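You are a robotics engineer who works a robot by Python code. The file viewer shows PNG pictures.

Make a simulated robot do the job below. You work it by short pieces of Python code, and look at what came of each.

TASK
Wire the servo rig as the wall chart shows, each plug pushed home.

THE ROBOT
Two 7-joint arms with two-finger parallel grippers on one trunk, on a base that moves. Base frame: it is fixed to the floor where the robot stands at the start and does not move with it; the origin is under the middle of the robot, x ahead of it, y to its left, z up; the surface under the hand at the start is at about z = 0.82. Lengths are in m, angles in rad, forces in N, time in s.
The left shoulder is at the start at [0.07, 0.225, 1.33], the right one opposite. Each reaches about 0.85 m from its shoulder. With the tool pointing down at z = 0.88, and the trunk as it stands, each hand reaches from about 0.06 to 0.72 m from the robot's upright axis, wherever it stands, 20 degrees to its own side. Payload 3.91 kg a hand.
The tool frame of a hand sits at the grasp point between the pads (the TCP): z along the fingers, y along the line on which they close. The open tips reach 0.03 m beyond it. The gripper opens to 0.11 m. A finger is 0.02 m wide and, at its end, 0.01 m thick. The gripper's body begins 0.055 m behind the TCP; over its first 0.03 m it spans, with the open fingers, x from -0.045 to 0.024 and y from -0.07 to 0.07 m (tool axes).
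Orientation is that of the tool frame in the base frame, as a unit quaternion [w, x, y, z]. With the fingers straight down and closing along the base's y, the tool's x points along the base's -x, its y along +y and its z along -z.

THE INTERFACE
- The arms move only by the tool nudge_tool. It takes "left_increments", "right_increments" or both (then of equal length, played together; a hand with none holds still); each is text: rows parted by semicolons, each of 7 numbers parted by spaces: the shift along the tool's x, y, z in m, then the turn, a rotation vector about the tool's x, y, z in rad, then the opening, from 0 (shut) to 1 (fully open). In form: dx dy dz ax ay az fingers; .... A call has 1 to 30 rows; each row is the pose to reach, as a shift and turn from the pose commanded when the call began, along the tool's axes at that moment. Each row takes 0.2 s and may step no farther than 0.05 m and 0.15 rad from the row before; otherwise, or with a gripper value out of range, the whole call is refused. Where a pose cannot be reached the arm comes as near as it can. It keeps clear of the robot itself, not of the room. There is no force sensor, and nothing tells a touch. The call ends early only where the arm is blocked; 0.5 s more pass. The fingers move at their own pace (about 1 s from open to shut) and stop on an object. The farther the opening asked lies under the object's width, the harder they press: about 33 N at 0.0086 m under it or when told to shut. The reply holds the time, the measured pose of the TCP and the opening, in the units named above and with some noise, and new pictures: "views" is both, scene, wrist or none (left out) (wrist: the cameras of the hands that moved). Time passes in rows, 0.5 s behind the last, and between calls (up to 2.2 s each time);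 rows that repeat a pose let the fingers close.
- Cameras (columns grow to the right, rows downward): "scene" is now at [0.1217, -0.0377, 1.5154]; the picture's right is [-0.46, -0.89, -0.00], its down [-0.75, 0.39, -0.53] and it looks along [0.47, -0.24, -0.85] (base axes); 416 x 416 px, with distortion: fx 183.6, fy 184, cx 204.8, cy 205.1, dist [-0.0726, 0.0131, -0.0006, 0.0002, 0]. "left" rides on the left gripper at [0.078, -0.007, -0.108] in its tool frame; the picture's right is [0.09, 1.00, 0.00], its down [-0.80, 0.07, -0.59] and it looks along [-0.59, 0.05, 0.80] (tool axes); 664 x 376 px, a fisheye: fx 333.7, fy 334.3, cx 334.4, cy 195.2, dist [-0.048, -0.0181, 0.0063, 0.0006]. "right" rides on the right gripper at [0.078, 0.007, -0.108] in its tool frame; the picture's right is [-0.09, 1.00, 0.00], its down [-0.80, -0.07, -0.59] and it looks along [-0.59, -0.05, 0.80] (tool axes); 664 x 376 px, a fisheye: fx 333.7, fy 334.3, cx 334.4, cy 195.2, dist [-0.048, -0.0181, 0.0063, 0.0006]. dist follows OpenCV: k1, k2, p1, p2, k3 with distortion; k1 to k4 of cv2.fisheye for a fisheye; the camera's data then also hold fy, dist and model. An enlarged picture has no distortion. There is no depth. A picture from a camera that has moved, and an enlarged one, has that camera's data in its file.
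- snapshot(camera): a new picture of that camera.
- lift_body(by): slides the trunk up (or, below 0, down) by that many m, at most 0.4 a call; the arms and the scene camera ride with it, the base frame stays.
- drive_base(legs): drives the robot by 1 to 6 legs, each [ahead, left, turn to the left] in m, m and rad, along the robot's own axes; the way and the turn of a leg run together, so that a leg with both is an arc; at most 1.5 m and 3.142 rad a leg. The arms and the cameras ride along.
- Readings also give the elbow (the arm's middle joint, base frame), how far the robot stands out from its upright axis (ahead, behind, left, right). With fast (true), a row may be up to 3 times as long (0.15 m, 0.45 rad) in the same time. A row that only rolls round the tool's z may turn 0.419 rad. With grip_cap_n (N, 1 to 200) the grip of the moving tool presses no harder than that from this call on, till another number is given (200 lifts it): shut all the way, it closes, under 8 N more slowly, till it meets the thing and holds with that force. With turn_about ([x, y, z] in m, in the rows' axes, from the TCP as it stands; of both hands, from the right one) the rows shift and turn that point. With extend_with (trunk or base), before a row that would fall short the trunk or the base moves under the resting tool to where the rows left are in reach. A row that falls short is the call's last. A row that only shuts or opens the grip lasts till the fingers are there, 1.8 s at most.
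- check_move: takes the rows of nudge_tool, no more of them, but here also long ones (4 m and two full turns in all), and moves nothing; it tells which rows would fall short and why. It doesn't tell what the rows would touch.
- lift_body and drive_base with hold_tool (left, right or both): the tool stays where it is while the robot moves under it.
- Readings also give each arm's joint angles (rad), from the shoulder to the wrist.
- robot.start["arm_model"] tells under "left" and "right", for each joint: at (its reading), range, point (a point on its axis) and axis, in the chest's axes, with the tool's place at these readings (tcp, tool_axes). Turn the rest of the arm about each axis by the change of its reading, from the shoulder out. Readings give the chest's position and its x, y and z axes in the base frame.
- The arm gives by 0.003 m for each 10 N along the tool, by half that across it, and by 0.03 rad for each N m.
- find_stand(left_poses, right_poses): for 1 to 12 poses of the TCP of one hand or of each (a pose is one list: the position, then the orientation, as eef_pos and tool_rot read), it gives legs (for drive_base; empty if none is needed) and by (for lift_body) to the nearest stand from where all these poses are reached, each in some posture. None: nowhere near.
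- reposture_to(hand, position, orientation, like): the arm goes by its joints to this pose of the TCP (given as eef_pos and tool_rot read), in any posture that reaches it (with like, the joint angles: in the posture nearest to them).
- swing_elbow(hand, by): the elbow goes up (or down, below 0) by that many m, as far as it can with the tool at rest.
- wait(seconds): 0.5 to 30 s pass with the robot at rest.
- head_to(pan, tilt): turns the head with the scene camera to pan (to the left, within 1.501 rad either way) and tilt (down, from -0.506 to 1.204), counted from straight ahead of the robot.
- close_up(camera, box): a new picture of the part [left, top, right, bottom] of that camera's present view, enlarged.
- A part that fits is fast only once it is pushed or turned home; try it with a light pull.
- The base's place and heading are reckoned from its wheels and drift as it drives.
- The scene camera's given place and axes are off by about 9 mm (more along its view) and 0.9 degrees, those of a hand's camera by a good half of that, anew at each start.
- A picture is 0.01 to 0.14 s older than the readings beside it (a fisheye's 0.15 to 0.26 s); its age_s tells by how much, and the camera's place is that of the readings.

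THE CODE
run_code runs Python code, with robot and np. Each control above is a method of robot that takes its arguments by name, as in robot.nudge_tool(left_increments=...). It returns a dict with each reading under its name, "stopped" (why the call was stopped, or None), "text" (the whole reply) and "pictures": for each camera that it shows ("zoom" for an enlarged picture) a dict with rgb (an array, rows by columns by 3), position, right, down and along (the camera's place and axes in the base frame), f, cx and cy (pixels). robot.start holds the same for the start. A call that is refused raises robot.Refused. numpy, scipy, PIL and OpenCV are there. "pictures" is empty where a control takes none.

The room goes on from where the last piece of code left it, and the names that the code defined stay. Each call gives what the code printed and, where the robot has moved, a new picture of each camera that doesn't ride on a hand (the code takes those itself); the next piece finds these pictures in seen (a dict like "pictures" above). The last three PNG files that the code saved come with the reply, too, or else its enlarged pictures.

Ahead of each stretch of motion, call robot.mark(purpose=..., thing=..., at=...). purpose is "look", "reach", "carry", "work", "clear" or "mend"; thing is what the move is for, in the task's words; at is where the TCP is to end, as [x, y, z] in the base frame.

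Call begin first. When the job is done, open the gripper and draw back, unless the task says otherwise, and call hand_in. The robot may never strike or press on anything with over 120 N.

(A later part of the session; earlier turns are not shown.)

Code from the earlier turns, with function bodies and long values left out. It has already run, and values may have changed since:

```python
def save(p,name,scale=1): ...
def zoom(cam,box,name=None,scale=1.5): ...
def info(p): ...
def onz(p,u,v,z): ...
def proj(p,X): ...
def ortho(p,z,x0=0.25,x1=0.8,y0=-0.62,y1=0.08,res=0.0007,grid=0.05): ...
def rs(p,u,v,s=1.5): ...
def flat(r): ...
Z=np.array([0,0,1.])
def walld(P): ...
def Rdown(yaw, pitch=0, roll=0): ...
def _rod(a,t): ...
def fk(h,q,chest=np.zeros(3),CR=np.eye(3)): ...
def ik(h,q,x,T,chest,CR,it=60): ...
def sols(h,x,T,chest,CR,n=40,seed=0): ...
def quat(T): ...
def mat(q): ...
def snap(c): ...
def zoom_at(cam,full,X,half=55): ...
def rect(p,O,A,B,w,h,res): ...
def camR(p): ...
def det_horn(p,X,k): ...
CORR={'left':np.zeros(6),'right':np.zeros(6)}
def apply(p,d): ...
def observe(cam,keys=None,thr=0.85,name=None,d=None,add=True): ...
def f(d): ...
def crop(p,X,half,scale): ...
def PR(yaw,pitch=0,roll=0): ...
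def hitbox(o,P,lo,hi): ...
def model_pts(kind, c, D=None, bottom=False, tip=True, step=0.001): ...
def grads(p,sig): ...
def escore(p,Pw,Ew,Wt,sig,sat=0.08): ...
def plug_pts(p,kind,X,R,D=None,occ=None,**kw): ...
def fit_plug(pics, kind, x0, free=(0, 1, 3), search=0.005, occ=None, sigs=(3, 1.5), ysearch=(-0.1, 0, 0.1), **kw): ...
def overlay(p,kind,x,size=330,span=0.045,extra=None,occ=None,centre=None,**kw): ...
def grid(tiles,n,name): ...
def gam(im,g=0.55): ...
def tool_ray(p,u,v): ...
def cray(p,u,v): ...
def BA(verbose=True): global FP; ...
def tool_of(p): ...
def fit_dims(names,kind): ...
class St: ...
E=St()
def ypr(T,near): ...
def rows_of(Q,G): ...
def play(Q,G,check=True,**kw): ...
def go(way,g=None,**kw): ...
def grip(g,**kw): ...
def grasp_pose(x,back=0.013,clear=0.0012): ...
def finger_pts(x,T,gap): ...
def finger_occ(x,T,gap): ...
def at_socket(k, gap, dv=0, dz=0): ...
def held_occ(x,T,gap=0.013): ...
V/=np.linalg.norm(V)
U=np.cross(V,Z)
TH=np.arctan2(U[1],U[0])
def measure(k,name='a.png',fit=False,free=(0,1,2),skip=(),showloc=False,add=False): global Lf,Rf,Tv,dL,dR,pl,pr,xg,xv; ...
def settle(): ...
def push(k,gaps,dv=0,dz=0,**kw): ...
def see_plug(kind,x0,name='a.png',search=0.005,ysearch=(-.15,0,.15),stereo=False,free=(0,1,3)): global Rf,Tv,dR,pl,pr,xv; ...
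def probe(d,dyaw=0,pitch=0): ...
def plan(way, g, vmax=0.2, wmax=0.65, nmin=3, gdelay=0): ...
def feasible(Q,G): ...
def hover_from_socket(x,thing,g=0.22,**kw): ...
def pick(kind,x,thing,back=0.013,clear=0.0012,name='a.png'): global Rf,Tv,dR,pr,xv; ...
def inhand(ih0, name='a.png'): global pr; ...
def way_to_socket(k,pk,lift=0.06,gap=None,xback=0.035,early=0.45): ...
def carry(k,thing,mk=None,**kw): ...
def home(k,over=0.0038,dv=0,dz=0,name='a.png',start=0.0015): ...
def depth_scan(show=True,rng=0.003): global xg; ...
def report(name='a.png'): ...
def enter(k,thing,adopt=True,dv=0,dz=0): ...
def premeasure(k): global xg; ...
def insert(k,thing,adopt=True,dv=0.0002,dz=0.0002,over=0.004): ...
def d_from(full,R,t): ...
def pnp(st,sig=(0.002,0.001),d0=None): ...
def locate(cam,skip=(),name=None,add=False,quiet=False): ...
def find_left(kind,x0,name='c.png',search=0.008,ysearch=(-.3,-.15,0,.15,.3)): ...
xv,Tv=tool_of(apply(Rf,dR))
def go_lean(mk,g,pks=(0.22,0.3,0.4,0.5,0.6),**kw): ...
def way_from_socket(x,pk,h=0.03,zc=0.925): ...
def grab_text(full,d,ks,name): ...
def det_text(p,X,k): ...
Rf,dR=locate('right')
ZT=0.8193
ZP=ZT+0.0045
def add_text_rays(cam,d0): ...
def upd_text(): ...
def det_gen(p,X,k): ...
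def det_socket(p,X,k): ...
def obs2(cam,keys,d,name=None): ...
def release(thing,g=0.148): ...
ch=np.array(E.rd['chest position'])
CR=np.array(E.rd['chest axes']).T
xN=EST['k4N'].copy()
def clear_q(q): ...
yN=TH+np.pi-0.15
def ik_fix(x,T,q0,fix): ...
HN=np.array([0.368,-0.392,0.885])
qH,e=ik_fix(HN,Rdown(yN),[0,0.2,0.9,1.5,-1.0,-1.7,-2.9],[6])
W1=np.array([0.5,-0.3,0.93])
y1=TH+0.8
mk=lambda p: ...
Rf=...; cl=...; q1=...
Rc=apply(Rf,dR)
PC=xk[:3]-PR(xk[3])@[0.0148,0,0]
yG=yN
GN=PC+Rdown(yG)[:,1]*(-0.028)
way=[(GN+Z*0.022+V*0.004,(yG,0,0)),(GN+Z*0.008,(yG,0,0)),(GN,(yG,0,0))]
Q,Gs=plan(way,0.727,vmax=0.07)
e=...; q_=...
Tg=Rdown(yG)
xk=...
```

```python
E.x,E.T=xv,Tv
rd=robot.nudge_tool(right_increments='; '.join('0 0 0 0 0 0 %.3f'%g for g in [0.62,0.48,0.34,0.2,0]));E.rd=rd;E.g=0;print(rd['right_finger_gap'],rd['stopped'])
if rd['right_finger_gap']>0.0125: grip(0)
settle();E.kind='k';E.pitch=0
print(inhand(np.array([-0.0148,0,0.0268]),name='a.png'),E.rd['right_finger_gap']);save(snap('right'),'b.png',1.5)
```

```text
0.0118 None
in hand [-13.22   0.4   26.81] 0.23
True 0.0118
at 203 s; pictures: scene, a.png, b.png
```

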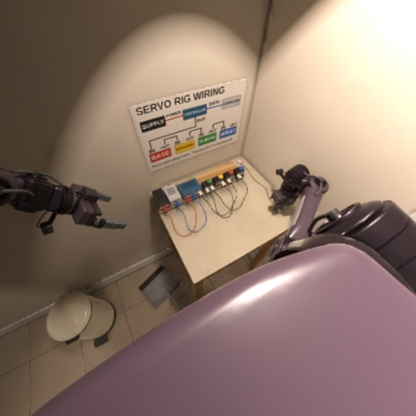

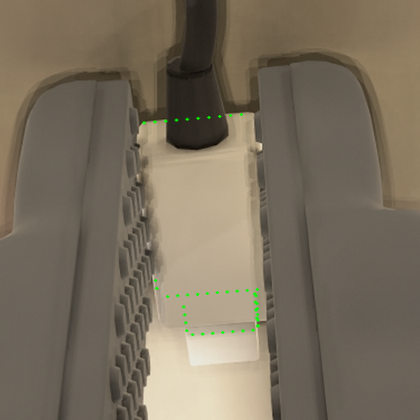

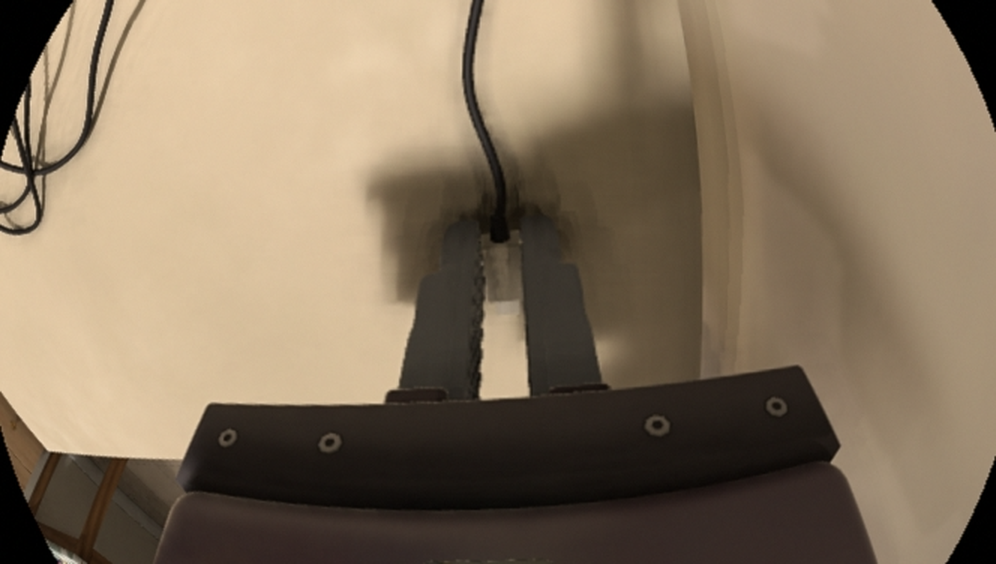

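```python
inhand(np.array([-0.0176,0,0.0268]),name='a.png')
way1=[(E.x+Z*0.012+V*0.006-U*0.01,(E.yaw-0.03,0,0)),(np.array([0.27,-0.415,0.868]),(2.72,0,0)),(np.array([0.2,-0.37,0.868]),(2.5,0,0))]
way2=[(np.array([0.21,-0.27,0.868]),(2.2,0,0)),(np.array([0.27,-0.17,0.868]),(1.85,0,0))]
for w in [way1,way1+way2]:
    Q,Gs=plan(w,0,vmax=0.11);print(len(Q),feasible(Q,Gs))
q_=np.array(E.rd['right_joint angles'])
for q in Q:
    q_,e,P=ik('right',q_,q[:3],Rdown(*q[3:]),ch,CR);print(np.round(q_,2),np.round(P[3],2),np.round(clear_q(q_)[2:],3),round(e,4))
```

```text
in hand [-17.54   0.24  26.8 ] 0.35
10 (True, 'every row is in reach')
20 (False, "right hand would fall short: row 9, 10, 11, 12, 13, 14, 15, 16, 17, 18, 19, 20 (row 9: the arm would meet the robot's body; short by 0.007 m and 0.035 rad; another posture of the arm reaches the last pose; with extend_with the robot looks for a place from which the rows are in reach)")
[ 0.22  0.2   1.22  1.35 -1.26 -1.71 -2.85] [ 0.18 -0.19  1.05] [0.028 0.024 0.032] 0.0
[ 0.24  0.14  1.3   1.43 -1.28 -1.77 -2.86] [ 0.19 -0.17  1.04] [0.035 0.033 0.043] 0.0
[ 0.25  0.08  1.38  1.51 -1.3  -1.8  -2.89] [ 0.19 -0.15  1.04] [0.041 0.042 0.054] 0.0
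[ 0.25  0.02  1.45  1.58 -1.32 -1.83 -2.92] [ 0.19 -0.13  1.04] [0.047 0.046 0.064] 0.0
[ 0.26 -0.03  1.53  1.65 -1.32 -1.84 -2.94] [ 0.19 -0.12  1.04] [0.05  0.05  0.075] 0.0
[ 0.27 -0.08  1.59  1.72 -1.33 -1.84 -2.96] [ 0.19 -0.1   1.04] [0.054 0.056 0.087] 0.0
[ 0.27 -0.13  1.67  1.79 -1.33 -1.84 -2.99] [ 0.19 -0.09  1.04] [0.057 0.062 0.1  ] 0.0
[ 0.28 -0.17  1.74  1.85 -1.32 -1.82 -3.  ] [ 0.19 -0.07  1.04] [0.061 0.07  0.114] 0.0
[ 0.28 -0.22  1.77  1.91 -1.32 -1.81 -2.97] [ 0.19 -0.06  1.04] [0.069 0.082 0.129] 0.0
[ 0.28 -0.28  1.77  1.96 -1.31 -1.79 -2.9 ] [ 0.19 -0.04  1.05] [0.081 0.099 0.146] 0.0
[ 0.26 -0.35  1.75  2.01 -1.32 -1.77 -2.81] [ 0.18 -0.02  1.05] [0.098 0.121 0.167] 0.0
[ 0.3  -0.4   1.8   2.05 -1.47 -1.78 -2.64] [ 0.19 -0.01  1.06] [0.117 0.147 0.184] 0.0005
[ 0.38 -0.4   1.87  2.05 -1.47 -1.83 -2.63] [ 0.21 -0.01  1.06] [0.114 0.146 0.189] 0.0202
[ 0.48 -0.4   1.97  2.07 -1.47 -1.87 -2.65] [ 0.24 -0.01  1.07] [0.115 0.146 0.198] 0.037
[ 0.57 -0.4   2.07  2.1  -1.47 -1.9  -2.67] [ 0.26 -0.01  1.09] [0.118 0.149 0.209] 0.0522
[ 0.65 -0.4   2.16  2.13 -1.47 -1.92 -2.68] [ 0.28 -0.    1.1 ] [0.124 0.155 0.221] 0.0672
[ 0.73 -0.4   2.24  2.15 -1.47 -1.93 -2.68] [ 0.29 -0.    1.11] [0.131 0.162 0.233] 0.0822
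[ 0.8  -0.4   2.31  2.18 -1.47 -1.94 -2.67] [ 0.31 -0.    1.12] [0.139 0.17  0.245] 0.0973
[ 0.86 -0.4   2.38  2.2  -1.47 -1.93 -2.67] [ 0.32 -0.    1.13] [0.147 0.178 0.257] 0.1086
[ 0.89 -0.4   2.41  2.21 -1.47 -1.92 -2.67] [ 0.32 -0.    1.14] [0.151 0.183 0.263] 0.1139
at 203 s; pictures: scene, a.png
```

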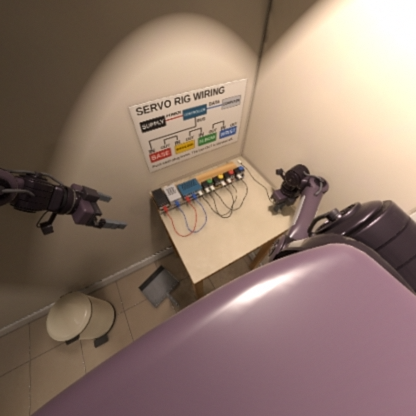

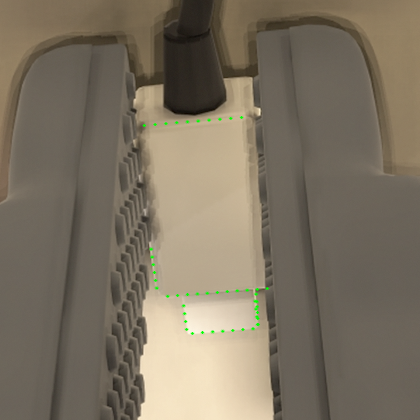

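```python
def drag(pk,xb=0.2,y2=1.9,z=0.872):
    return [(E.x+Z*0.012+V*0.006-U*0.01,(E.yaw-0.03,-0.1*pk,0)),(np.array([0.275,-0.415,z]),(2.7,-0.6*pk,0)),(np.array([xb,-0.37,z]),(2.4,-pk,0)),(np.array([xb+0.02,-0.27,z]),(y2,-pk,0)),(np.array([0.3,-0.14,z]),(1.45,-pk*0.7,0))]
for pk in [0.3,0.45]:
  for xb in [0.2,0.23]:
    for y2 in [2.1,1.8]:
        Q,Gs=plan(drag(pk,xb,y2),0,vmax=0.11);ok,t=feasible(Q,Gs)
        q_=np.array(E.rd['right_joint angles']);m=1;em=0;q2=1
        for q in Q:
            q_,e,P=ik('right',q_,q[:3],Rdown(*q[3:]),ch,CR);m=min(m,min(clear_q(q_)[2:]));em=max(em,e);q2=min(q2,q_[1])
        print(pk,xb,y2,len(Q),ok,t[28:130] if not ok else '',round(m,3),round(em,4),round(q2,2),np.round(q_,2))
```

```text
0.3 0.2 2.1 22 False  row 8, 9, 10, 11, 12, 13, 14, 15, 16, 17, 18, 19, 20, 21, 22 (row 8: joint 6, 7 at its end (1 is at t 0.023 0.0092 -0.4 [-0.52 -0.35  0.28  2.2   0.54 -1.68 -2.4 ]
0.3 0.2 1.8 23 False  row 8, 9, 10, 12, 13, 14, 15, 16, 17, 18, 19, 20, 21, 22, 23 (row 8: joint 6, 7 at its end (1 is at t 0.022 0.0096 -0.4 [-0.52 -0.3   0.24  2.19  0.66 -1.68 -2.47]
0.3 0.23 2.1 20 False  row 8, 10, 11, 12, 13, 14, 15, 16, 17, 18, 19, 20 (row 8: joint 6, 7 at its end (1 is at the shoulder 0.023 0.0063 -0.4 [-0.51 -0.37  0.31  2.2   0.47 -1.67 -2.36]
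0.3 0.23 1.8 20 False  row 7, 8, 10, 11, 12, 13, 14, 15, 16, 17, 18, 19, 20 (row 7: joint 6, 7 at its end (1 is at the shoul 0.023 0.0063 -0.4 [-0.52 -0.34  0.27  2.2   0.56 -1.68 -2.42]
0.45 0.2 2.1 22 False  row 6, 7, 8, 9, 10, 11, 12, 13, 14, 15, 16, 17, 18, 19, 20, 21, 22 (row 6: joint 6, 7 at its end (1 i 0.022 0.0328 -0.4 [-0.42 -0.4   0.39  2.16  0.66 -1.77 -2.62]
0.45 0.2 1.8 23 False  row 6, 7, 8, 9, 10, 11, 12, 13, 14, 15, 16, 17, 18, 19, 20, 21, 22, 23 (row 6: joint 6, 7 at its end  0.022 0.0326 -0.4 [-0.43 -0.37  0.36  2.15  0.72 -1.78 -2.65]
0.45 0.23 2.1 20 False  row 6, 7, 8, 9, 10, 11, 12, 13, 14, 15, 16, 17, 18, 19, 20 (row 6: joint 6, 7 at its end (1 is at the 0.022 0.0318 -0.4 [-0.42 -0.4   0.39  2.16  0.65 -1.77 -2.61]
0.45 0.23 1.8 20 False  row 6, 7, 8, 9, 10, 11, 12, 13, 14, 15, 16, 17, 18, 19, 20 (row 6: joint 6, 7 at its end (1 is at the 0.022 0.0318 -0.4 [-0.43 -0.39  0.38  2.16  0.68 -1.77 -2.63]
at 203 s; pictures: scene
```

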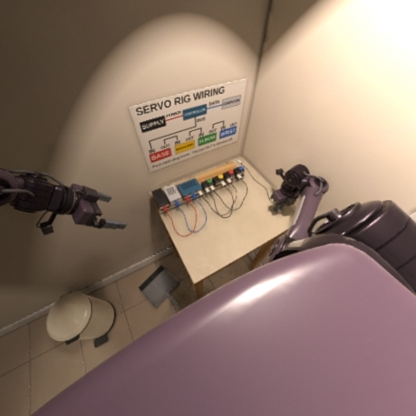

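```python
def drag2(p):
    xb,yb,ya,y1,xc,y2,pk,z=p
    return [(E.x+Z*0.01+V*0.007-U*0.008,(E.yaw-0.04,0,0)),(np.array([0.3,-0.41,z]),(ya,pk*0.5,0)),(np.array([xb,yb,z]),(y1,pk,0)),(np.array([xc,-0.24,z]),(y2,pk*0.6,0)),(np.array([0.32,-0.13,z]),(1.45,0,0))]
def simp(way,vmax=0.11):
    Q,Gs=plan(way,0,vmax=vmax);q_=np.array(E.rd['right_joint angles']);m=1;em=0;q2=1;q6=0
    for q in Q:
        q_,e,P=ik('right',q_,q[:3],Rdown(*q[3:]),ch,CR);m=min(m,min(clear_q(q_)[2:]));em=max(em,e);q2=min(q2,q_[1]);q6=min(q6,q_[5])
    return Q,Gs,m,em,q2,q6,q_
out=[]
for xb,yb in [(0.22,-0.37),(0.24,-0.37),(0.26,-0.36)]:
  for ya,y1 in [(2.5,1.9),(2.4,1.6)]:
    for xc in [0.25,0.28]:
      for pk in [0,0.15]:
        p=(xb,yb,ya,y1,xc,1.4,pk,0.866);Q,Gs,m,em,q2,q6,q_=simp(drag2(p));ok,t=feasible(Q,Gs)
        print(p,len(Q),ok,round(m,3),round(em,4),round(q2,2),round(q6,2),'' if ok else t[t.find('(row'):][:60])
```

```text
(0.22, -0.37, 2.5, 1.9, 0.25, 1.4, 0, 0.866) 22 False 0.025 0.0207 -0.4 -1.8 (row 8: the arm would meet the robot's body; short by 0.008 
(0.22, -0.37, 2.5, 1.9, 0.25, 1.4, 0.15, 0.866) 22 False 0.025 0.0 -0.4 -1.75 (row 8: the arm would meet the robot's body; short by 0.008 
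(0.22, -0.37, 2.5, 1.9, 0.28, 1.4, 0, 0.866) 22 False 0.025 0.014 -0.4 -1.8 (row 9: the arm would meet the robot's body; short by 0.006 
(0.22, -0.37, 2.5, 1.9, 0.28, 1.4, 0.15, 0.866) 22 False 0.025 0.0001 -0.36 -1.75 (row 8: the arm would meet the robot's body; short by 0.007 
(0.22, -0.37, 2.4, 1.6, 0.25, 1.4, 0, 0.866) 25 False 0.023 0.0205 -0.4 -1.79 (row 11: the arm would meet the robot's body; short by 0.009
(0.22, -0.37, 2.4, 1.6, 0.25, 1.4, 0.15, 0.866) 25 False 0.025 0.0 -0.39 -1.74 (row 10: the arm would meet the robot's body; short by 0.013
(0.22, -0.37, 2.4, 1.6, 0.28, 1.4, 0, 0.866) 25 False 0.023 0.007 -0.4 -1.79 (row 11: the arm would meet the robot's body; short by 0.01 
(0.22, -0.37, 2.4, 1.6, 0.28, 1.4, 0.15, 0.866) 25 False 0.025 0.0001 -0.35 -1.74 (row 10: the arm would meet the robot's body; short by 0.013
(0.24, -0.37, 2.5, 1.9, 0.25, 1.4, 0, 0.866) 22 False 0.025 0.0201 -0.4 -1.8 (row 9: the arm would meet the robot's body; short by 0.011 
(0.24, -0.37, 2.5, 1.9, 0.25, 1.4, 0.15, 0.866) 22 False 0.025 0.0 -0.38 -1.75 (row 9: the arm would meet the robot's body; short by 0.009 
(0.24, -0.37, 2.5, 1.9, 0.28, 1.4, 0, 0.866) 21 False 0.025 0.0099 -0.4 -1.8 (row 9: the arm would meet the robot's body; short by 0.005 
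(0.24, -0.37, 2.5, 1.9, 0.28, 1.4, 0.15, 0.866) 21 False 0.025 0.0001 -0.33 -1.75 (row 9: the arm would meet the robot's body; short by 0.01 m
(0.24, -0.37, 2.4, 1.6, 0.25, 1.4, 0, 0.866) 25 False 0.024 0.0201 -0.4 -1.79 (row 11: the arm would meet the robot's body; short by 0.004
(0.24, -0.37, 2.4, 1.6, 0.25, 1.4, 0.15, 0.866) 25 False 0.025 0.0 -0.38 -1.74 (row 11: the arm would meet the robot's body; short by 0.008
(0.24, -0.37, 2.4, 1.6, 0.28, 1.4, 0, 0.866) 25 False 0.024 0.005 -0.4 -1.79 (row 11: the arm would meet the robot's body; short by 0.004
(0.24, -0.37, 2.4, 1.6, 0.28, 1.4, 0.15, 0.866) 25 False 0.025 0.0001 -0.32 -1.74 (row 11: the arm would meet the robot's body; short by 0.004
(0.26, -0.36, 2.5, 1.9, 0.25, 1.4, 0, 0.866) 21 False 0.025 0.0193 -0.4 -1.8 (row 8: the arm would meet the robot's body; short by 0.005 
(0.26, -0.36, 2.5, 1.9, 0.25, 1.4, 0.15, 0.866) 21 False 0.025 0.0 -0.37 -1.75 (row 9: the arm would meet the robot's body; short by 0.013 
(0.26, -0.36, 2.5, 1.9, 0.28, 1.4, 0, 0.866) 21 False 0.025 0.0001 -0.4 -1.8 (row 9: the arm would meet the robot's body; short by 0.015 
(0.26, -0.36, 2.5, 1.9, 0.28, 1.4, 0.15, 0.866) 21 False 0.025 0.0001 -0.31 -1.75 (row 9: the arm would meet the robot's body; short by 0.012 
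(0.26, -0.36, 2.4, 1.6, 0.25, 1.4, 0, 0.866) 24 False 0.025 0.0197 -0.4 -1.79 (row 10: the arm would meet the robot's body; short by 0.005
(0.26, -0.36, 2.4, 1.6, 0.25, 1.4, 0.15, 0.866) 25 False 0.025 0.0 -0.37 -1.75 (row 12: the arm would meet the robot's body; short by 0.01 
(0.26, -0.36, 2.4, 1.6, 0.28, 1.4, 0, 0.866) 24 False 0.025 0.0 -0.4 -1.79 (row 12: the arm would meet the robot's body; short by 0.012
(0.26, -0.36, 2.4, 1.6, 0.28, 1.4, 0.15, 0.866) 24 False 0.025 0.0001 -0.31 -1.74 (row 12: the arm would meet the robot's body; short by 0.011
at 203 s; pictures: scene
```

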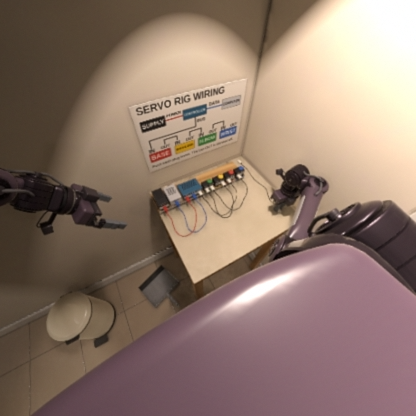

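```python
def drag3(p):
    xb,yb,yw,z=p
    return [(E.x+Z*0.01+V*0.007-U*0.008,(E.yaw-0.04,0,0)),(np.array([0.27,-0.418,z]),(2.68,0,0)),(np.array([xb,yb,z]),(yw,0,0))]
for p in [(0.18,-0.4,2.4,0.866),(0.15,-0.4,2.35,0.866),(0.12,-0.4,2.3,0.866),(0.1,-0.4,2.25,0.866),(0.12,-0.39,2.2,0.866),(0.1,-0.39,2.1,0.866),(0.08,-0.395,2.1,0.866)]:
    w=drag3(p);Q,Gs,m,em,q2,q6,q_=simp(w);ok,t=feasible(Q,Gs)
    w2=w+[(np.array([0.25,-0.37,0.87]),(2.0,0,0)),(np.array([0.35,-0.27,0.875]),(1.6,0,0)),(np.array([0.365,-0.12,0.875]),(1.4,0,0))]
    Q2,G2,m2,em2,q22,_,_=simp(w2,0.13);ok2,t2=feasible(Q2,G2)
    print(p,len(Q),ok,np.round(clear_q(q_)[2:],3),round(em,4),np.round(q_,2),'' if ok else t[t.find('(row'):][:60],'|',len(Q2),ok2,round(m2,3),round(q22,2),'' if ok2 else t2[t2.find('(row'):][:60])
```

```text
(0.18, -0.4, 2.4, 0.866) 10 True [0.03  0.05  0.104] 0.0 [ 0.27 -0.14  1.81  1.84 -1.27 -1.8  -2.96]  | 23 False 0.026 -0.35 (row 12: the arm would meet the robot's body; short by 0.026
(0.15, -0.4, 2.35, 0.866) 12 True [0.024 0.046 0.107] 0.0 [ 0.29 -0.13  1.92  1.85 -1.28 -1.8  -3.  ]  | 25 False 0.024 -0.38 (row 13: the arm would meet the robot's body; short by 0.017
(0.12, -0.4, 2.3, 0.866) 13 True [0.018 0.043 0.105] 0.0 [ 0.33 -0.07  2.06  1.84 -1.39 -1.84 -3.  ]  | 28 False 0.018 -0.4 (row 17: the arm would meet the robot's body; short by 0.027
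(0.1, -0.4, 2.25, 0.866) 14 True [0.013 0.041 0.105] 0.0 [ 0.35 -0.03  2.14  1.83 -1.42 -1.85 -3.  ]  | 29 False 0.013 -0.4 (row 18: the arm would meet the robot's body; short by 0.016
(0.12, -0.39, 2.2, 0.866) 13 True [0.022 0.053 0.122] 0.0 [ 0.29 -0.15  2.01  1.9  -1.22 -1.78 -3.  ]  | 28 False 0.022 -0.36 (row 17: the arm would meet the robot's body; short by 0.024
(0.1, -0.39, 2.1, 0.866) 14 True [0.016 0.052 0.125] 0.0 [ 0.29 -0.14  2.06  1.91 -1.19 -1.77 -2.98]  | 29 False 0.015 -0.35 (row 18: the arm would meet the robot's body; short by 0.022
(0.08, -0.395, 2.1, 0.866) 15 True [0.009 0.045 0.117] 0.0 [ 0.31 -0.07  2.15  1.87 -1.27 -1.8  -3.  ]  | 31 False 0.008 -0.39 (row 19: the arm would meet the robot's body; short by 0.02
at 203 s; pictures: scene
```

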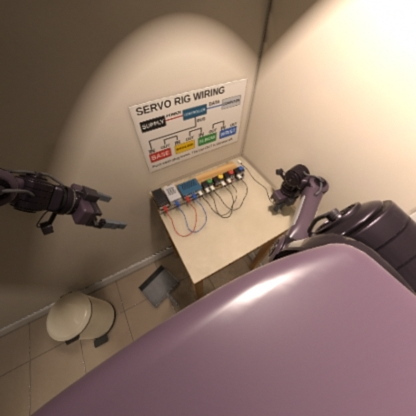

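```python
wA=drag3((0.16,-0.395,2.38,0.868));QA,GA,m,em,q2,q6,qA=simp(wA);print(feasible(QA,GA),m,qA)
for xB,yawB in [((0.27,-0.27,0.875),1.9),((0.29,-0.22,0.875),1.7),((0.3,-0.18,0.88),1.6)]:
    for q7 in [-2.9,-2.6]:
        qB,e=ik_fix(np.array(xB),Rdown(yawB),[-0.45,0.2,0.2,2.1,0.6,-1.6,q7],[6]);print(xB,yawB,np.round(qB,2),round(e,5))
        path=[clear_q(qA+(qB-qA)*s) for s in np.linspace(0,1,7)]
        print('   ',[np.round(p[0],3).tolist() for p in path[1:-1]],'ypr',[np.round(p[1],2).tolist() for p in path[1:-1:2]],'wall',np.round(np.min([p[2:] for p in path],0),3))
```

```text
(True, 'every row is in reach') 0.02543025272529019 [ 0.2971 -0.1424  1.8992  1.8687 -1.2919 -1.8136 -3.002 ]
(0.27, -0.27, 0.875) 1.9 [-0.43 -0.3   0.61  2.16  0.33 -1.65 -2.9 ] 0.0
    [[0.177, -0.412, 0.886], [0.202, -0.413, 0.896], [0.228, -0.398, 0.899], [0.251, -0.368, 0.894], [0.266, -0.324, 0.885]] ypr [[2.3, 0.01, 0.05], [2.16, 0.05, 0.09], [2.0, 0.04, 0.04]] wall [0.017 0.046 0.106]
(0.27, -0.27, 0.875) 1.9 [-0.34 -0.41  0.81  2.17 -0.19 -1.64 -2.6 ] 0.0
    [[0.175, -0.401, 0.879], [0.195, -0.395, 0.886], [0.218, -0.378, 0.887], [0.239, -0.351, 0.884], [0.257, -0.314, 0.879]] ypr [[2.31, -0.0, 0.05], [2.17, 0.03, 0.09], [2.0, 0.03, 0.04]] wall [0.027 0.052 0.111]
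(0.29, -0.22, 0.875) 1.7 [-0.53  0.04  0.14  2.15  1.1  -1.69 -2.9 ] 0.0
    [[0.193, -0.438, 0.907], [0.238, -0.45, 0.933], [0.283, -0.429, 0.94], [0.313, -0.38, 0.928], [0.318, -0.307, 0.903]] ypr [[2.25, 0.05, 0.07], [2.04, 0.16, 0.08], [1.83, 0.1, -0.0]] wall [-0.014  0.028  0.088]
(0.29, -0.22, 0.875) 1.7 [-0.55 -0.16  0.31  2.19  0.56 -1.63 -2.6 ] 0.0
    [[0.186, -0.424, 0.897], [0.223, -0.429, 0.914], [0.26, -0.407, 0.917], [0.289, -0.362, 0.909], [0.3, -0.298, 0.892]] ypr [[2.26, 0.03, 0.08], [2.06, 0.13, 0.11], [1.84, 0.09, 0.02]] wall [0.006 0.04  0.097]
(0.3, -0.18, 0.88) 1.6 [-0.4   0.52 -0.34  2.09  1.83 -1.89 -2.9 ] 0.00702
    [[0.22, -0.467, 0.938], [0.295, -0.482, 0.991], [0.364, -0.443, 1.009], [0.4, -0.367, 0.986], [0.382, -0.272, 0.933]] ypr [[2.2, 0.1, 0.07], [1.94, 0.25, -0.01], [1.74, 0.12, -0.09]] wall [-0.037  0.009  0.067]
(0.3, -0.18, 0.88) 1.6 [-0.55  0.16 -0.05  2.18  1.13 -1.69 -2.6 ] 0.0
    [[0.202, -0.447, 0.917], [0.259, -0.459, 0.951], [0.314, -0.43, 0.961], [0.349, -0.366, 0.946], [0.347, -0.279, 0.914]] ypr [[2.22, 0.08, 0.09], [1.98, 0.23, 0.07], [1.74, 0.13, -0.03]] wall [-0.017  0.025  0.082]
at 203 s; pictures: scene
```

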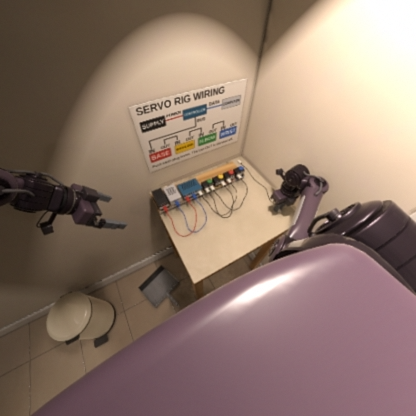

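```python
wA=[(E.x+Z*0.012+V*0.008-U*0.004,(E.yaw-0.04,0,0)),(np.array([0.325,-0.39,0.875]),(2.5,0,0))]
Q,Gs,m,em,q2,q6,q_=simp(wA,0.09);print(feasible(Q,Gs),m,q_)
robot.mark(purpose='carry',thing='draw the fourth bus lead out of the corner by its near plug',at=[0.125,-0.372,0.875])
if m>0.02 and play(Q,Gs):
    rd=robot.drive_base(legs=[[-0.2,0.018,0]]);E.rd=rd;print(rd['text'])
    E.x=E.x+np.array([-0.2,0.018,0])
    zoom('scene',[150,110,270,230],'a.png',2);save(snap('left'),'b.png',1.5)
```

```text
(True, 'every row is in reach') 0.024034465150970297 [ 0.2322 -0.0822  1.3343  1.6946 -1.1893 -1.8322 -2.6514]
t 205.6 aim [ 0.325 -0.39   0.875] read [0.3261, -0.3898, 0.8753] gap 0.0119 q [0.227, -0.087, 1.332, 1.707, -1.187, -1.831, -2.66] elbow [0.1845, -0.1005, 1.038] stopped None
time: 207.8
left_eef_pos: [0.3653, 0.1622, 1.0724]
left_tool_rot: [0.208, 0.655, 0.7, -0.191]
left_finger_gap: 0.1103
left_joint angles: [1.477, 0.639, -1.541, 1.614, -1.047, 0.206, 1.072]
left_elbow: [0.1612, 0.5255, 1.3072]
right_eef_pos: [0.125, -0.3724, 0.8771]
right_tool_rot: [0.003, 0.95, -0.311, 0.001]
right_finger_gap: 0.0118
right_joint angles: [0.227, -0.087, 1.33, 1.707, -1.187, -1.831, -2.658]
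right_elbow: [-0.0164, -0.0838, 1.0392]
trunk travel left (down, up): [-0.824, 0.116]
robot x, y, heading: [-0.16, 0.1379, 0.003]
stands out: [0.596, 0.265, 0.455, 0.584]
chest position: [-0.1565, 0.1343, 1.3305]
chest axes: [[1.0, -0.0003, -0.003], [0.0003, 1.0, 0.0006], [0.003, -0.0006, 1.0]]
head pan, tilt: [-0.599, 0.949]
at 208 s; pictures: scene, a.png, b.png
```

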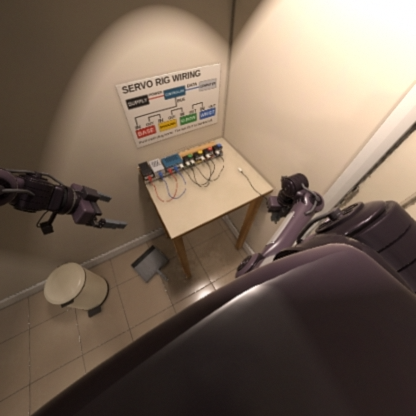

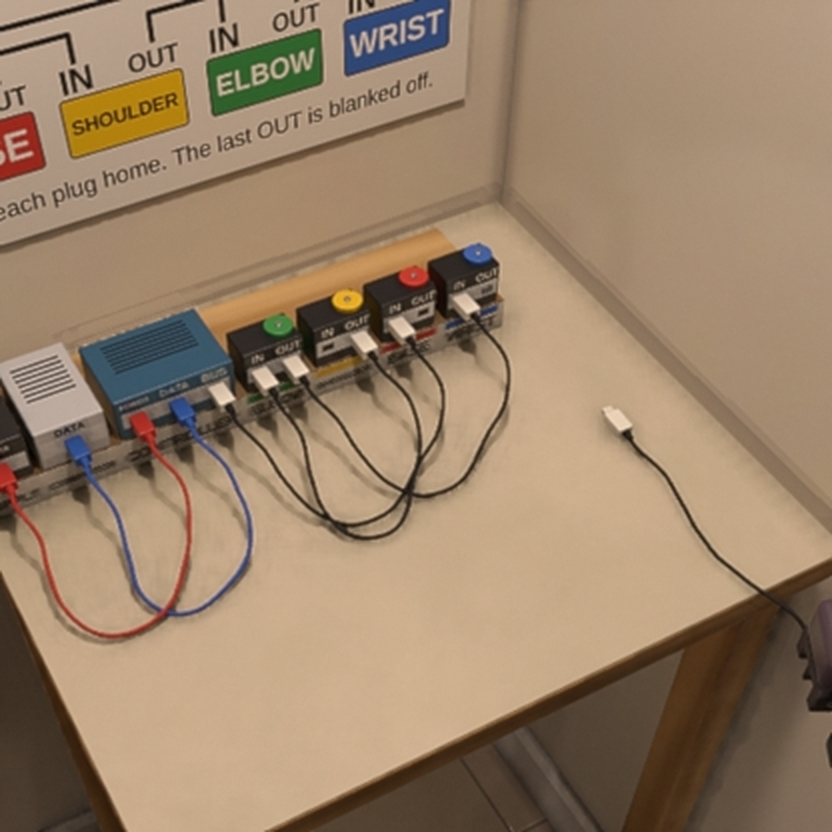

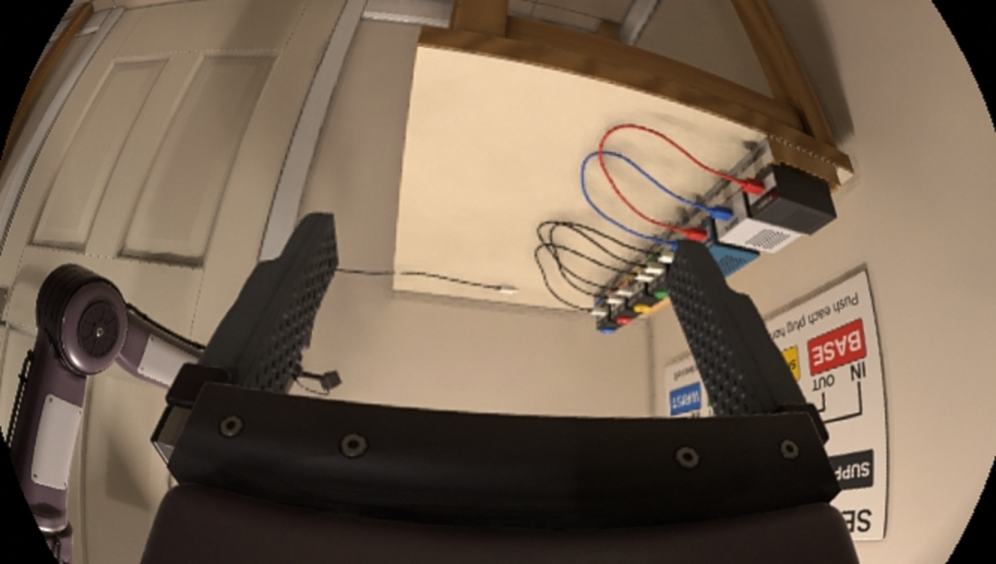

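```python
Lc=apply(snap('left'),CORR['left']);print('F',onz(Lc,508/1.5,290/1.5,ZP))
ch=np.array(E.rd['chest position']);CR=np.array(E.rd['chest axes']).T
okw=None
for x1,x2,ye in [(0.2,0.225,1.8),(0.22,0.245,1.75),(0.24,0.26,1.7)]:
    w=[(np.array([x1,-0.27,0.875]),(2.05,0,0)),(np.array([x2,-0.05,0.882]),(ye,0,0))]
    Q,Gs,m,em,q2,q6,q_=simp(w,0.14);ok,t=feasible(Q,Gs);print(ok,t[:120],round(m,3),round(q2,2),np.round(q_,2))
    if ok and okw is None: okw=(Q,Gs,w)
```

```text
F [ 0.4503 -0.4606  0.8238]
True every row is in reach 0.068 -0.22 [-0.14 -0.19  0.17  1.89 -0.85 -1.78 -1.16]
True every row is in reach 0.068 -0.18 [-0.09 -0.16  0.14  1.83 -0.76 -1.78 -1.15]
True every row is in reach 0.066 -0.15 [-0.05 -0.13  0.12  1.79 -0.69 -1.77 -1.14]
at 208 s; pictures: scene
```

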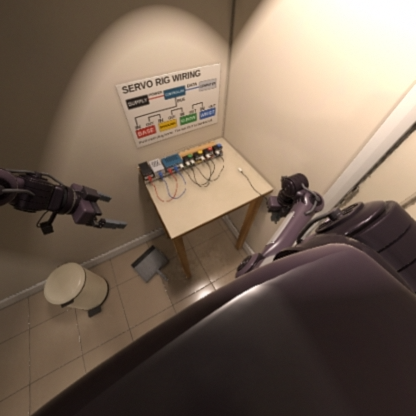

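```python
w=[(np.array([0.22,-0.27,0.875]),(2.05,0,0)),(np.array([0.24,-0.06,0.885]),(1.7,0,0))]
robot.mark(purpose='carry',thing='draw the fourth bus lead into the free front of the table',at=[0.24,-0.06,0.885])
if go(w,0,vmax=0.14):
    Lf=snap('left');save(Lf,'b.png',1.5);zoom('scene',[150,130,280,260],'a.png',2)
```

```text
t 211.2 aim [ 0.24  -0.06   0.885] read [0.2366, -0.0589, 0.8861] gap 0.0119 q [-0.138, -0.157, 0.14, 1.902, -0.696, -1.789, -1.19] elbow [-0.1072, -0.047, 1.0319] stopped None
at 211 s; pictures: scene, b.png, a.png
```

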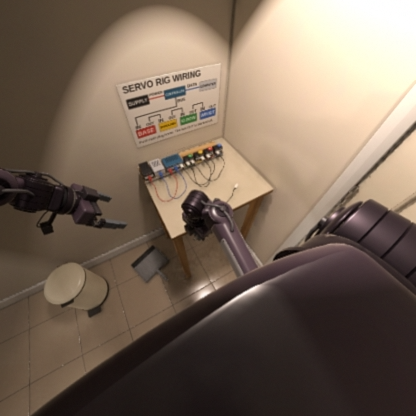

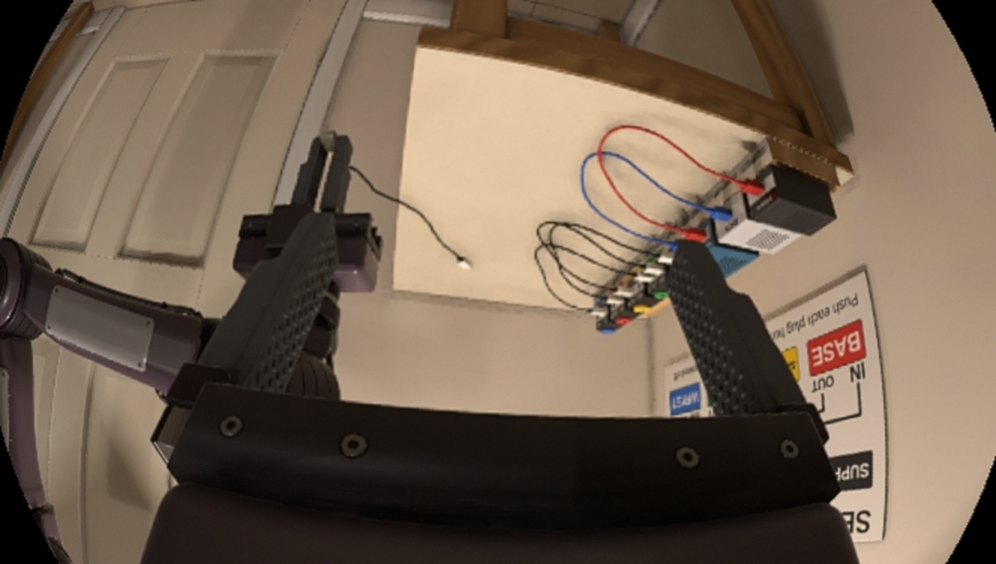

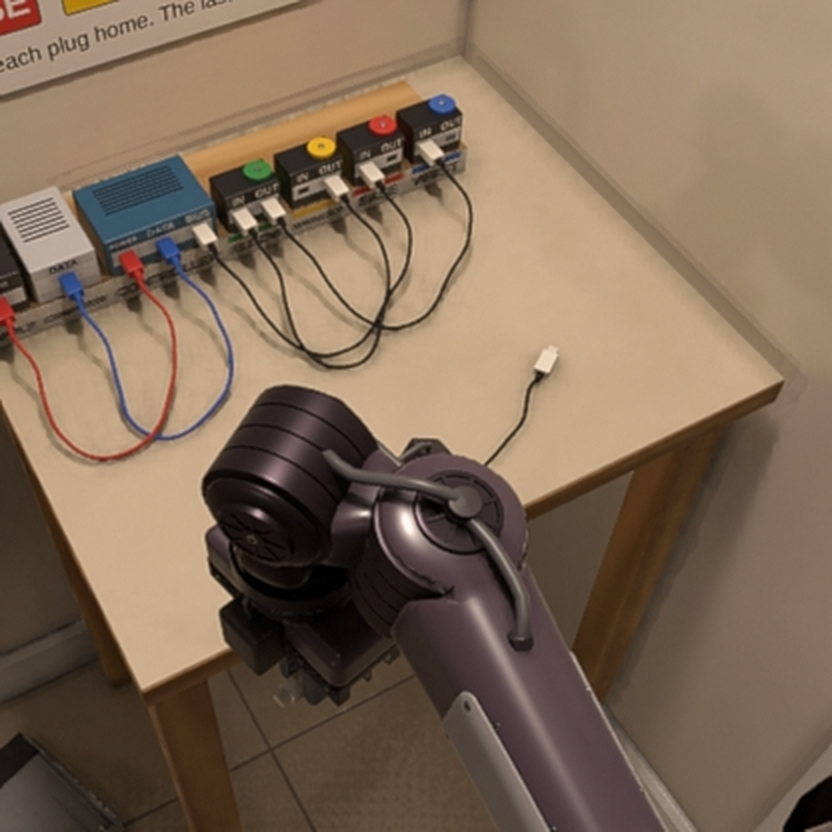

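```python
robot.mark(purpose='carry',thing='bus plug to SHOULDER IN',at=[0.44,-0.078,0.885])
rd=robot.drive_base(legs=[[0.2,-0.018,0]]);print(rd['text']);settle()
ch=np.array(E.rd['chest position']);CR=np.array(E.rd['chest axes']).T
Lf,dL=locate('left');Rf,dR=locate('right');xv,Tv=tool_of(apply(Rf,dR));print(xv,ypr(Tv,1.7),E.rd['right_eef_pos'])
print('left offset from given',apply(Lf,dL)['position']-apply(Lf,CORR['left'])['position'],(dL-CORR['left'])[:3])
save(Lf,'b.png',1.5);save(Rf,'a.png',1.5)
```

```text
time: 214.3
left_eef_pos: [0.5611, 0.1433, 1.0718]
left_tool_rot: [0.207, 0.656, 0.7, -0.191]
left_finger_gap: 0.1103
left_joint angles: [1.477, 0.641, -1.541, 1.618, -1.047, 0.206, 1.073]
left_elbow: [0.3588, 0.5047, 1.305]
right_eef_pos: [0.4334, -0.0785, 0.8847]
right_tool_rot: [0.003, 0.755, -0.655, 0.001]
right_finger_gap: 0.0118
right_joint angles: [-0.148, -0.129, 0.106, 1.908, -0.597, -1.778, -1.25]
right_elbow: [0.0803, -0.0709, 1.0322]
trunk travel left (down, up): [-0.824, 0.116]
robot x, y, heading: [0.0366, 0.114, 0.0]
stands out: [0.596, 0.265, 0.456, 0.296]
chest position: [0.0415, 0.1162, 1.3283]
chest axes: [[1.0, -0.0002, -0.0039], [0.0002, 1.0, -0.0003], [0.0039, 0.0003, 1.0]]
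head pan, tilt: [-0.599, 0.949]
left e [-0.9 -1.8 -0.1 -2.9 -0.1 -0.1] {'hW': 0.21, 'hB': 0.24, 'hS': 0.15, 'hE': 0.08, 'gA': 0.05, 'gB': 0.25, 'gC': 0.19, 'gD': 0.31, 'gE': 0.07, 'gF': 0.04, 'gG': 0.29, 'gH': 0.34, 'gI': 0.11}
right e [ 0.6 -0.4  0.9 -1.  -1.7  0.2] {'tSUP': 0.1, 'tCOMP': 0.09, 'tCPOW': 0.12}
[ 0.434  -0.0788  0.8852] [1.7116 0.0075 0.0004] [0.4336, -0.0783, 0.8846]
left offset from given [ 0.0013  0.0008 -0.0004] [ 0.0009 -0.0017  0.0018]
at 215 s; pictures: scene, b.png, a.png
```

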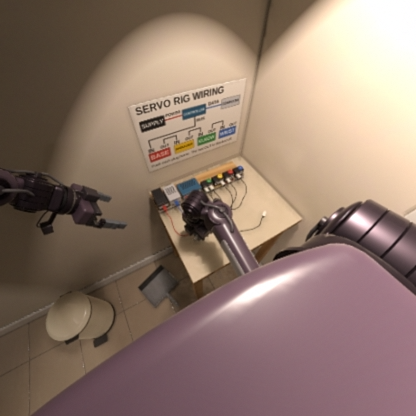

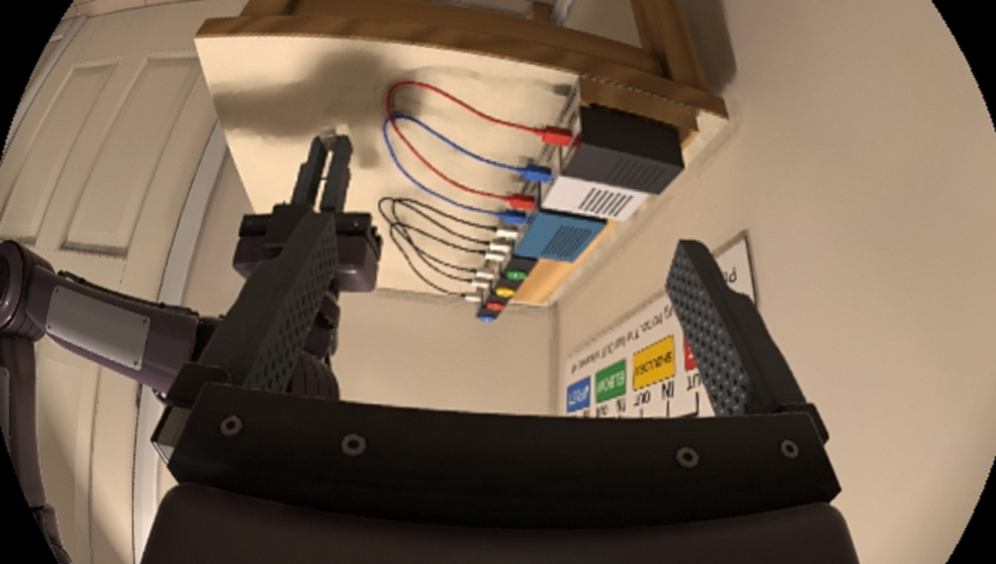

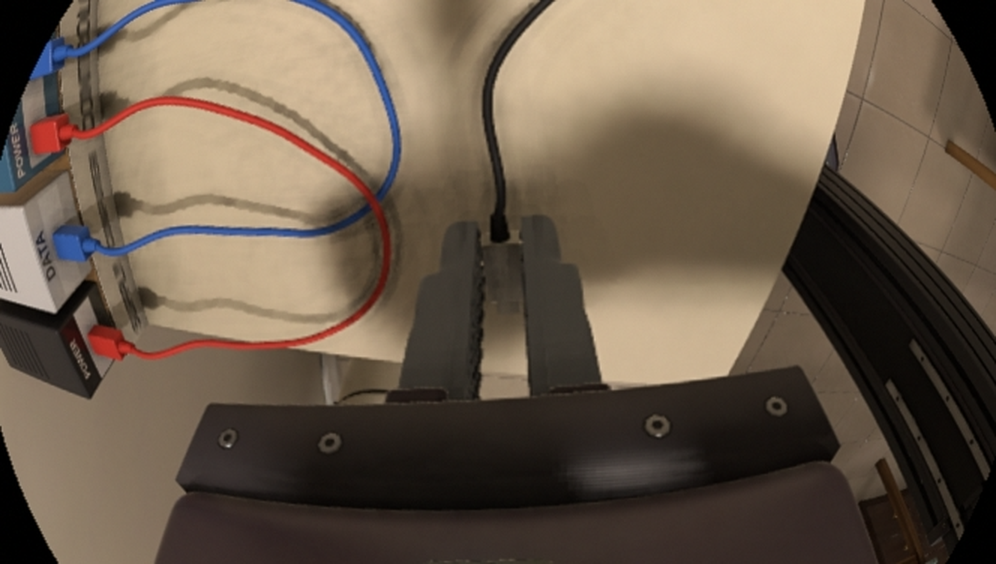

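```python
for i in range(2): Lf,dL=locate('left')
E.x,E.T=xv,Tv;E.yaw=1.7
def mk(pk):
    P,o=at_socket('SI',0.0115,dv=0.002)
    return [(np.array([0.485,-0.11,0.92]),(1.15,-0.7*pk,0)),(np.array([0.545,-0.205,0.935]),(0.4,-pk,0)),(P-U*0.012+Z*0.03+V*0.004,(TH+0.04,-0.7*pk,0)),(P-U*0.003+Z*0.013,(TH,-0.25*pk,0)),(P,o)]
if carry('SI','bus plug to SHOULDER IN',mk=mk):
    premeasure('SI');save(Lf,'c.png',1.5);save(Rf,'b.png',1.5)
```

```text
left e [ 0.   0.2  0.2 -0.1  0.  -0. ] {'SI': 0.08, 'hW': 0.21, 'hB': 0.21, 'hS': 0.22, 'hE': 0.12, 'tCOMP': 0.35, 'gA': 0.18, 'gB': 0.2, 'gC': 0.16, 'gD': 0.53, 'gE': 0.14, 'gF': 0.05, 'gG': 0.3, 'gH': 0.31, 'gI': 0.18}
left e [ 0.1  0.1  0.2 -0.1  0.  -0. ] {'SI': 0.07, 'hW': 0.14, 'hB': 0.23, 'hS': 0.16, 'hE': 0.11, 'tCOMP': 0.32, 'gA': 0.18, 'gB': 0.19, 'gC': 0.16, 'gD': 0.5, 'gE': 0.15, 'gF': 0.03, 'gG': 0.26, 'gH': 0.29, 'gI': 0.19}
lean 0.28
t 219.5 aim [ 0.5794 -0.2904  0.8922] read [0.5784, -0.2916, 0.8904] gap 0.0119 q [0.424, 0.161, 0.241, 1.22, 0.468, -1.677, -0.656] elbow [0.2474, -0.1638, 1.0666] stopped None
right e [-0.3 -1.   2.3  0.6  0.2  0.2] {'BO': 0.03, 'tCOMP': 0.1, 'tCPOW': 0.04, 'tCDATA': 0.04, 'tBUS': 0.03, 'tEI': 0.07, 'tSI': 0.05, 'tBI': 0.12, 'tBO': 0.04, 'tWI': 0.1}
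left e [ 0.6 -0.1  0.4 -0.   0.2  0.6] {'hB': 0.2, 'hS': 0.06, 'gA': 0.13, 'gB': 0.17, 'gC': 0.16, 'gD': 0.48, 'gE': 0.11, 'gF': 0.05, 'gG': 0.24, 'gH': 0.34}
tool-aim(UVZ mm) [ 0.8  -1.21 -1.07] ypr-TH [-0.0048  0.002   0.0044] | in hand [-17.54   0.24  26.8 ] pitch 0.0 score 0 | nose-socket [-3.75  0.79 -1.12] face gap 10.75
scan [0.2  0.22 0.24 0.25 0.24 0.24 0.25 0.32 0.41 0.46 0.47 0.44 0.41 0.38 0.34 0.29 0.26 0.24 0.24 0.23 0.22] best -0.0 0.47
SI in hand [-17.51   0.28  26.8 ] nose-socket [-3.79  0.83 -1.12]
at 220 s; pictures: scene, a.png, c.png, b.png
```

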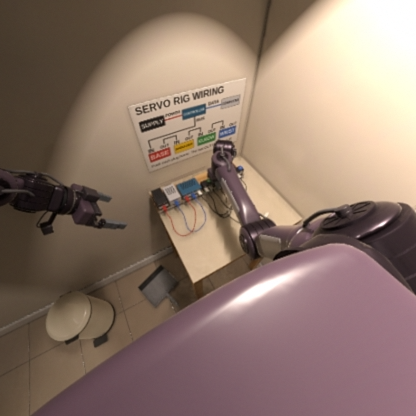

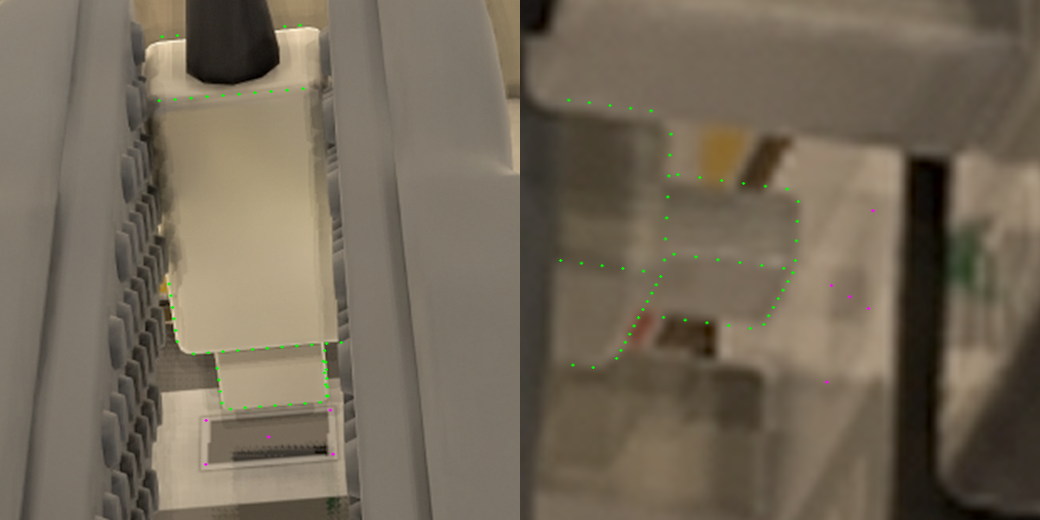

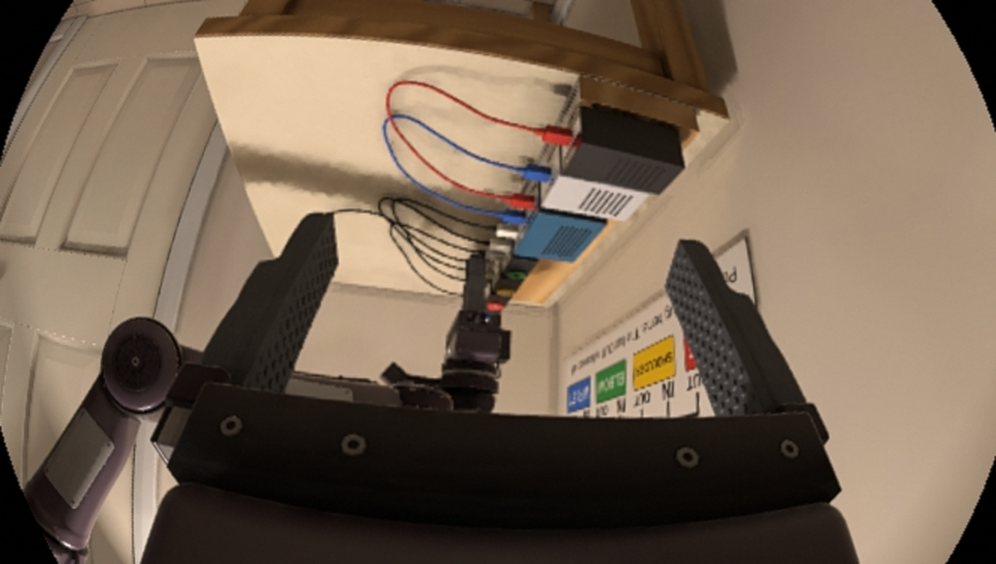

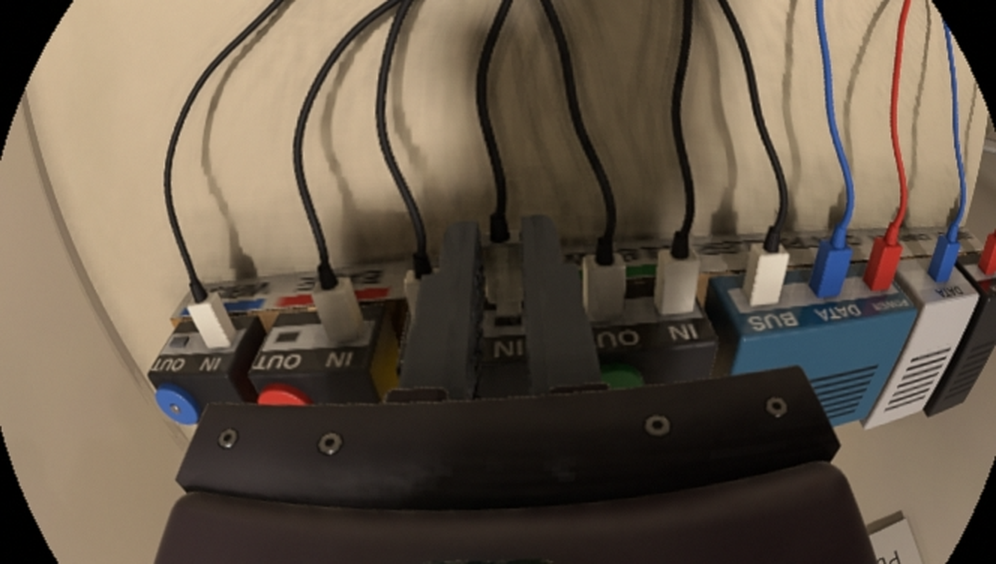

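```python
print(insert('SI','push the bus plug home in SHOULDER IN',dv=0.0003,dz=0.0,over=0.0043))
ps=zoom('scene',[215,160,315,260],'c.png',2)
```

```text
t 221.2 aim [ 0.5889 -0.293   0.8922] read [0.5847, -0.2935, 0.8921] gap 0.0119 q [0.447, 0.168, 0.227, 1.185, 0.461, -1.67, -0.649] elbow [0.2523, -0.1647, 1.0718] stopped None
tool-aim(UVZ mm) [-3.43  0.45  0.09] ypr-TH [ 0.0026  0.0069 -0.0046] | in hand [-17.51   0.28  26.8 ] pitch 0.0 score 0 | nose-socket [ 1.59  0.69 -0.08] face gap 5.41
NOT SLIDING
None
at 222 s; pictures: scene, b.png, c.png
```

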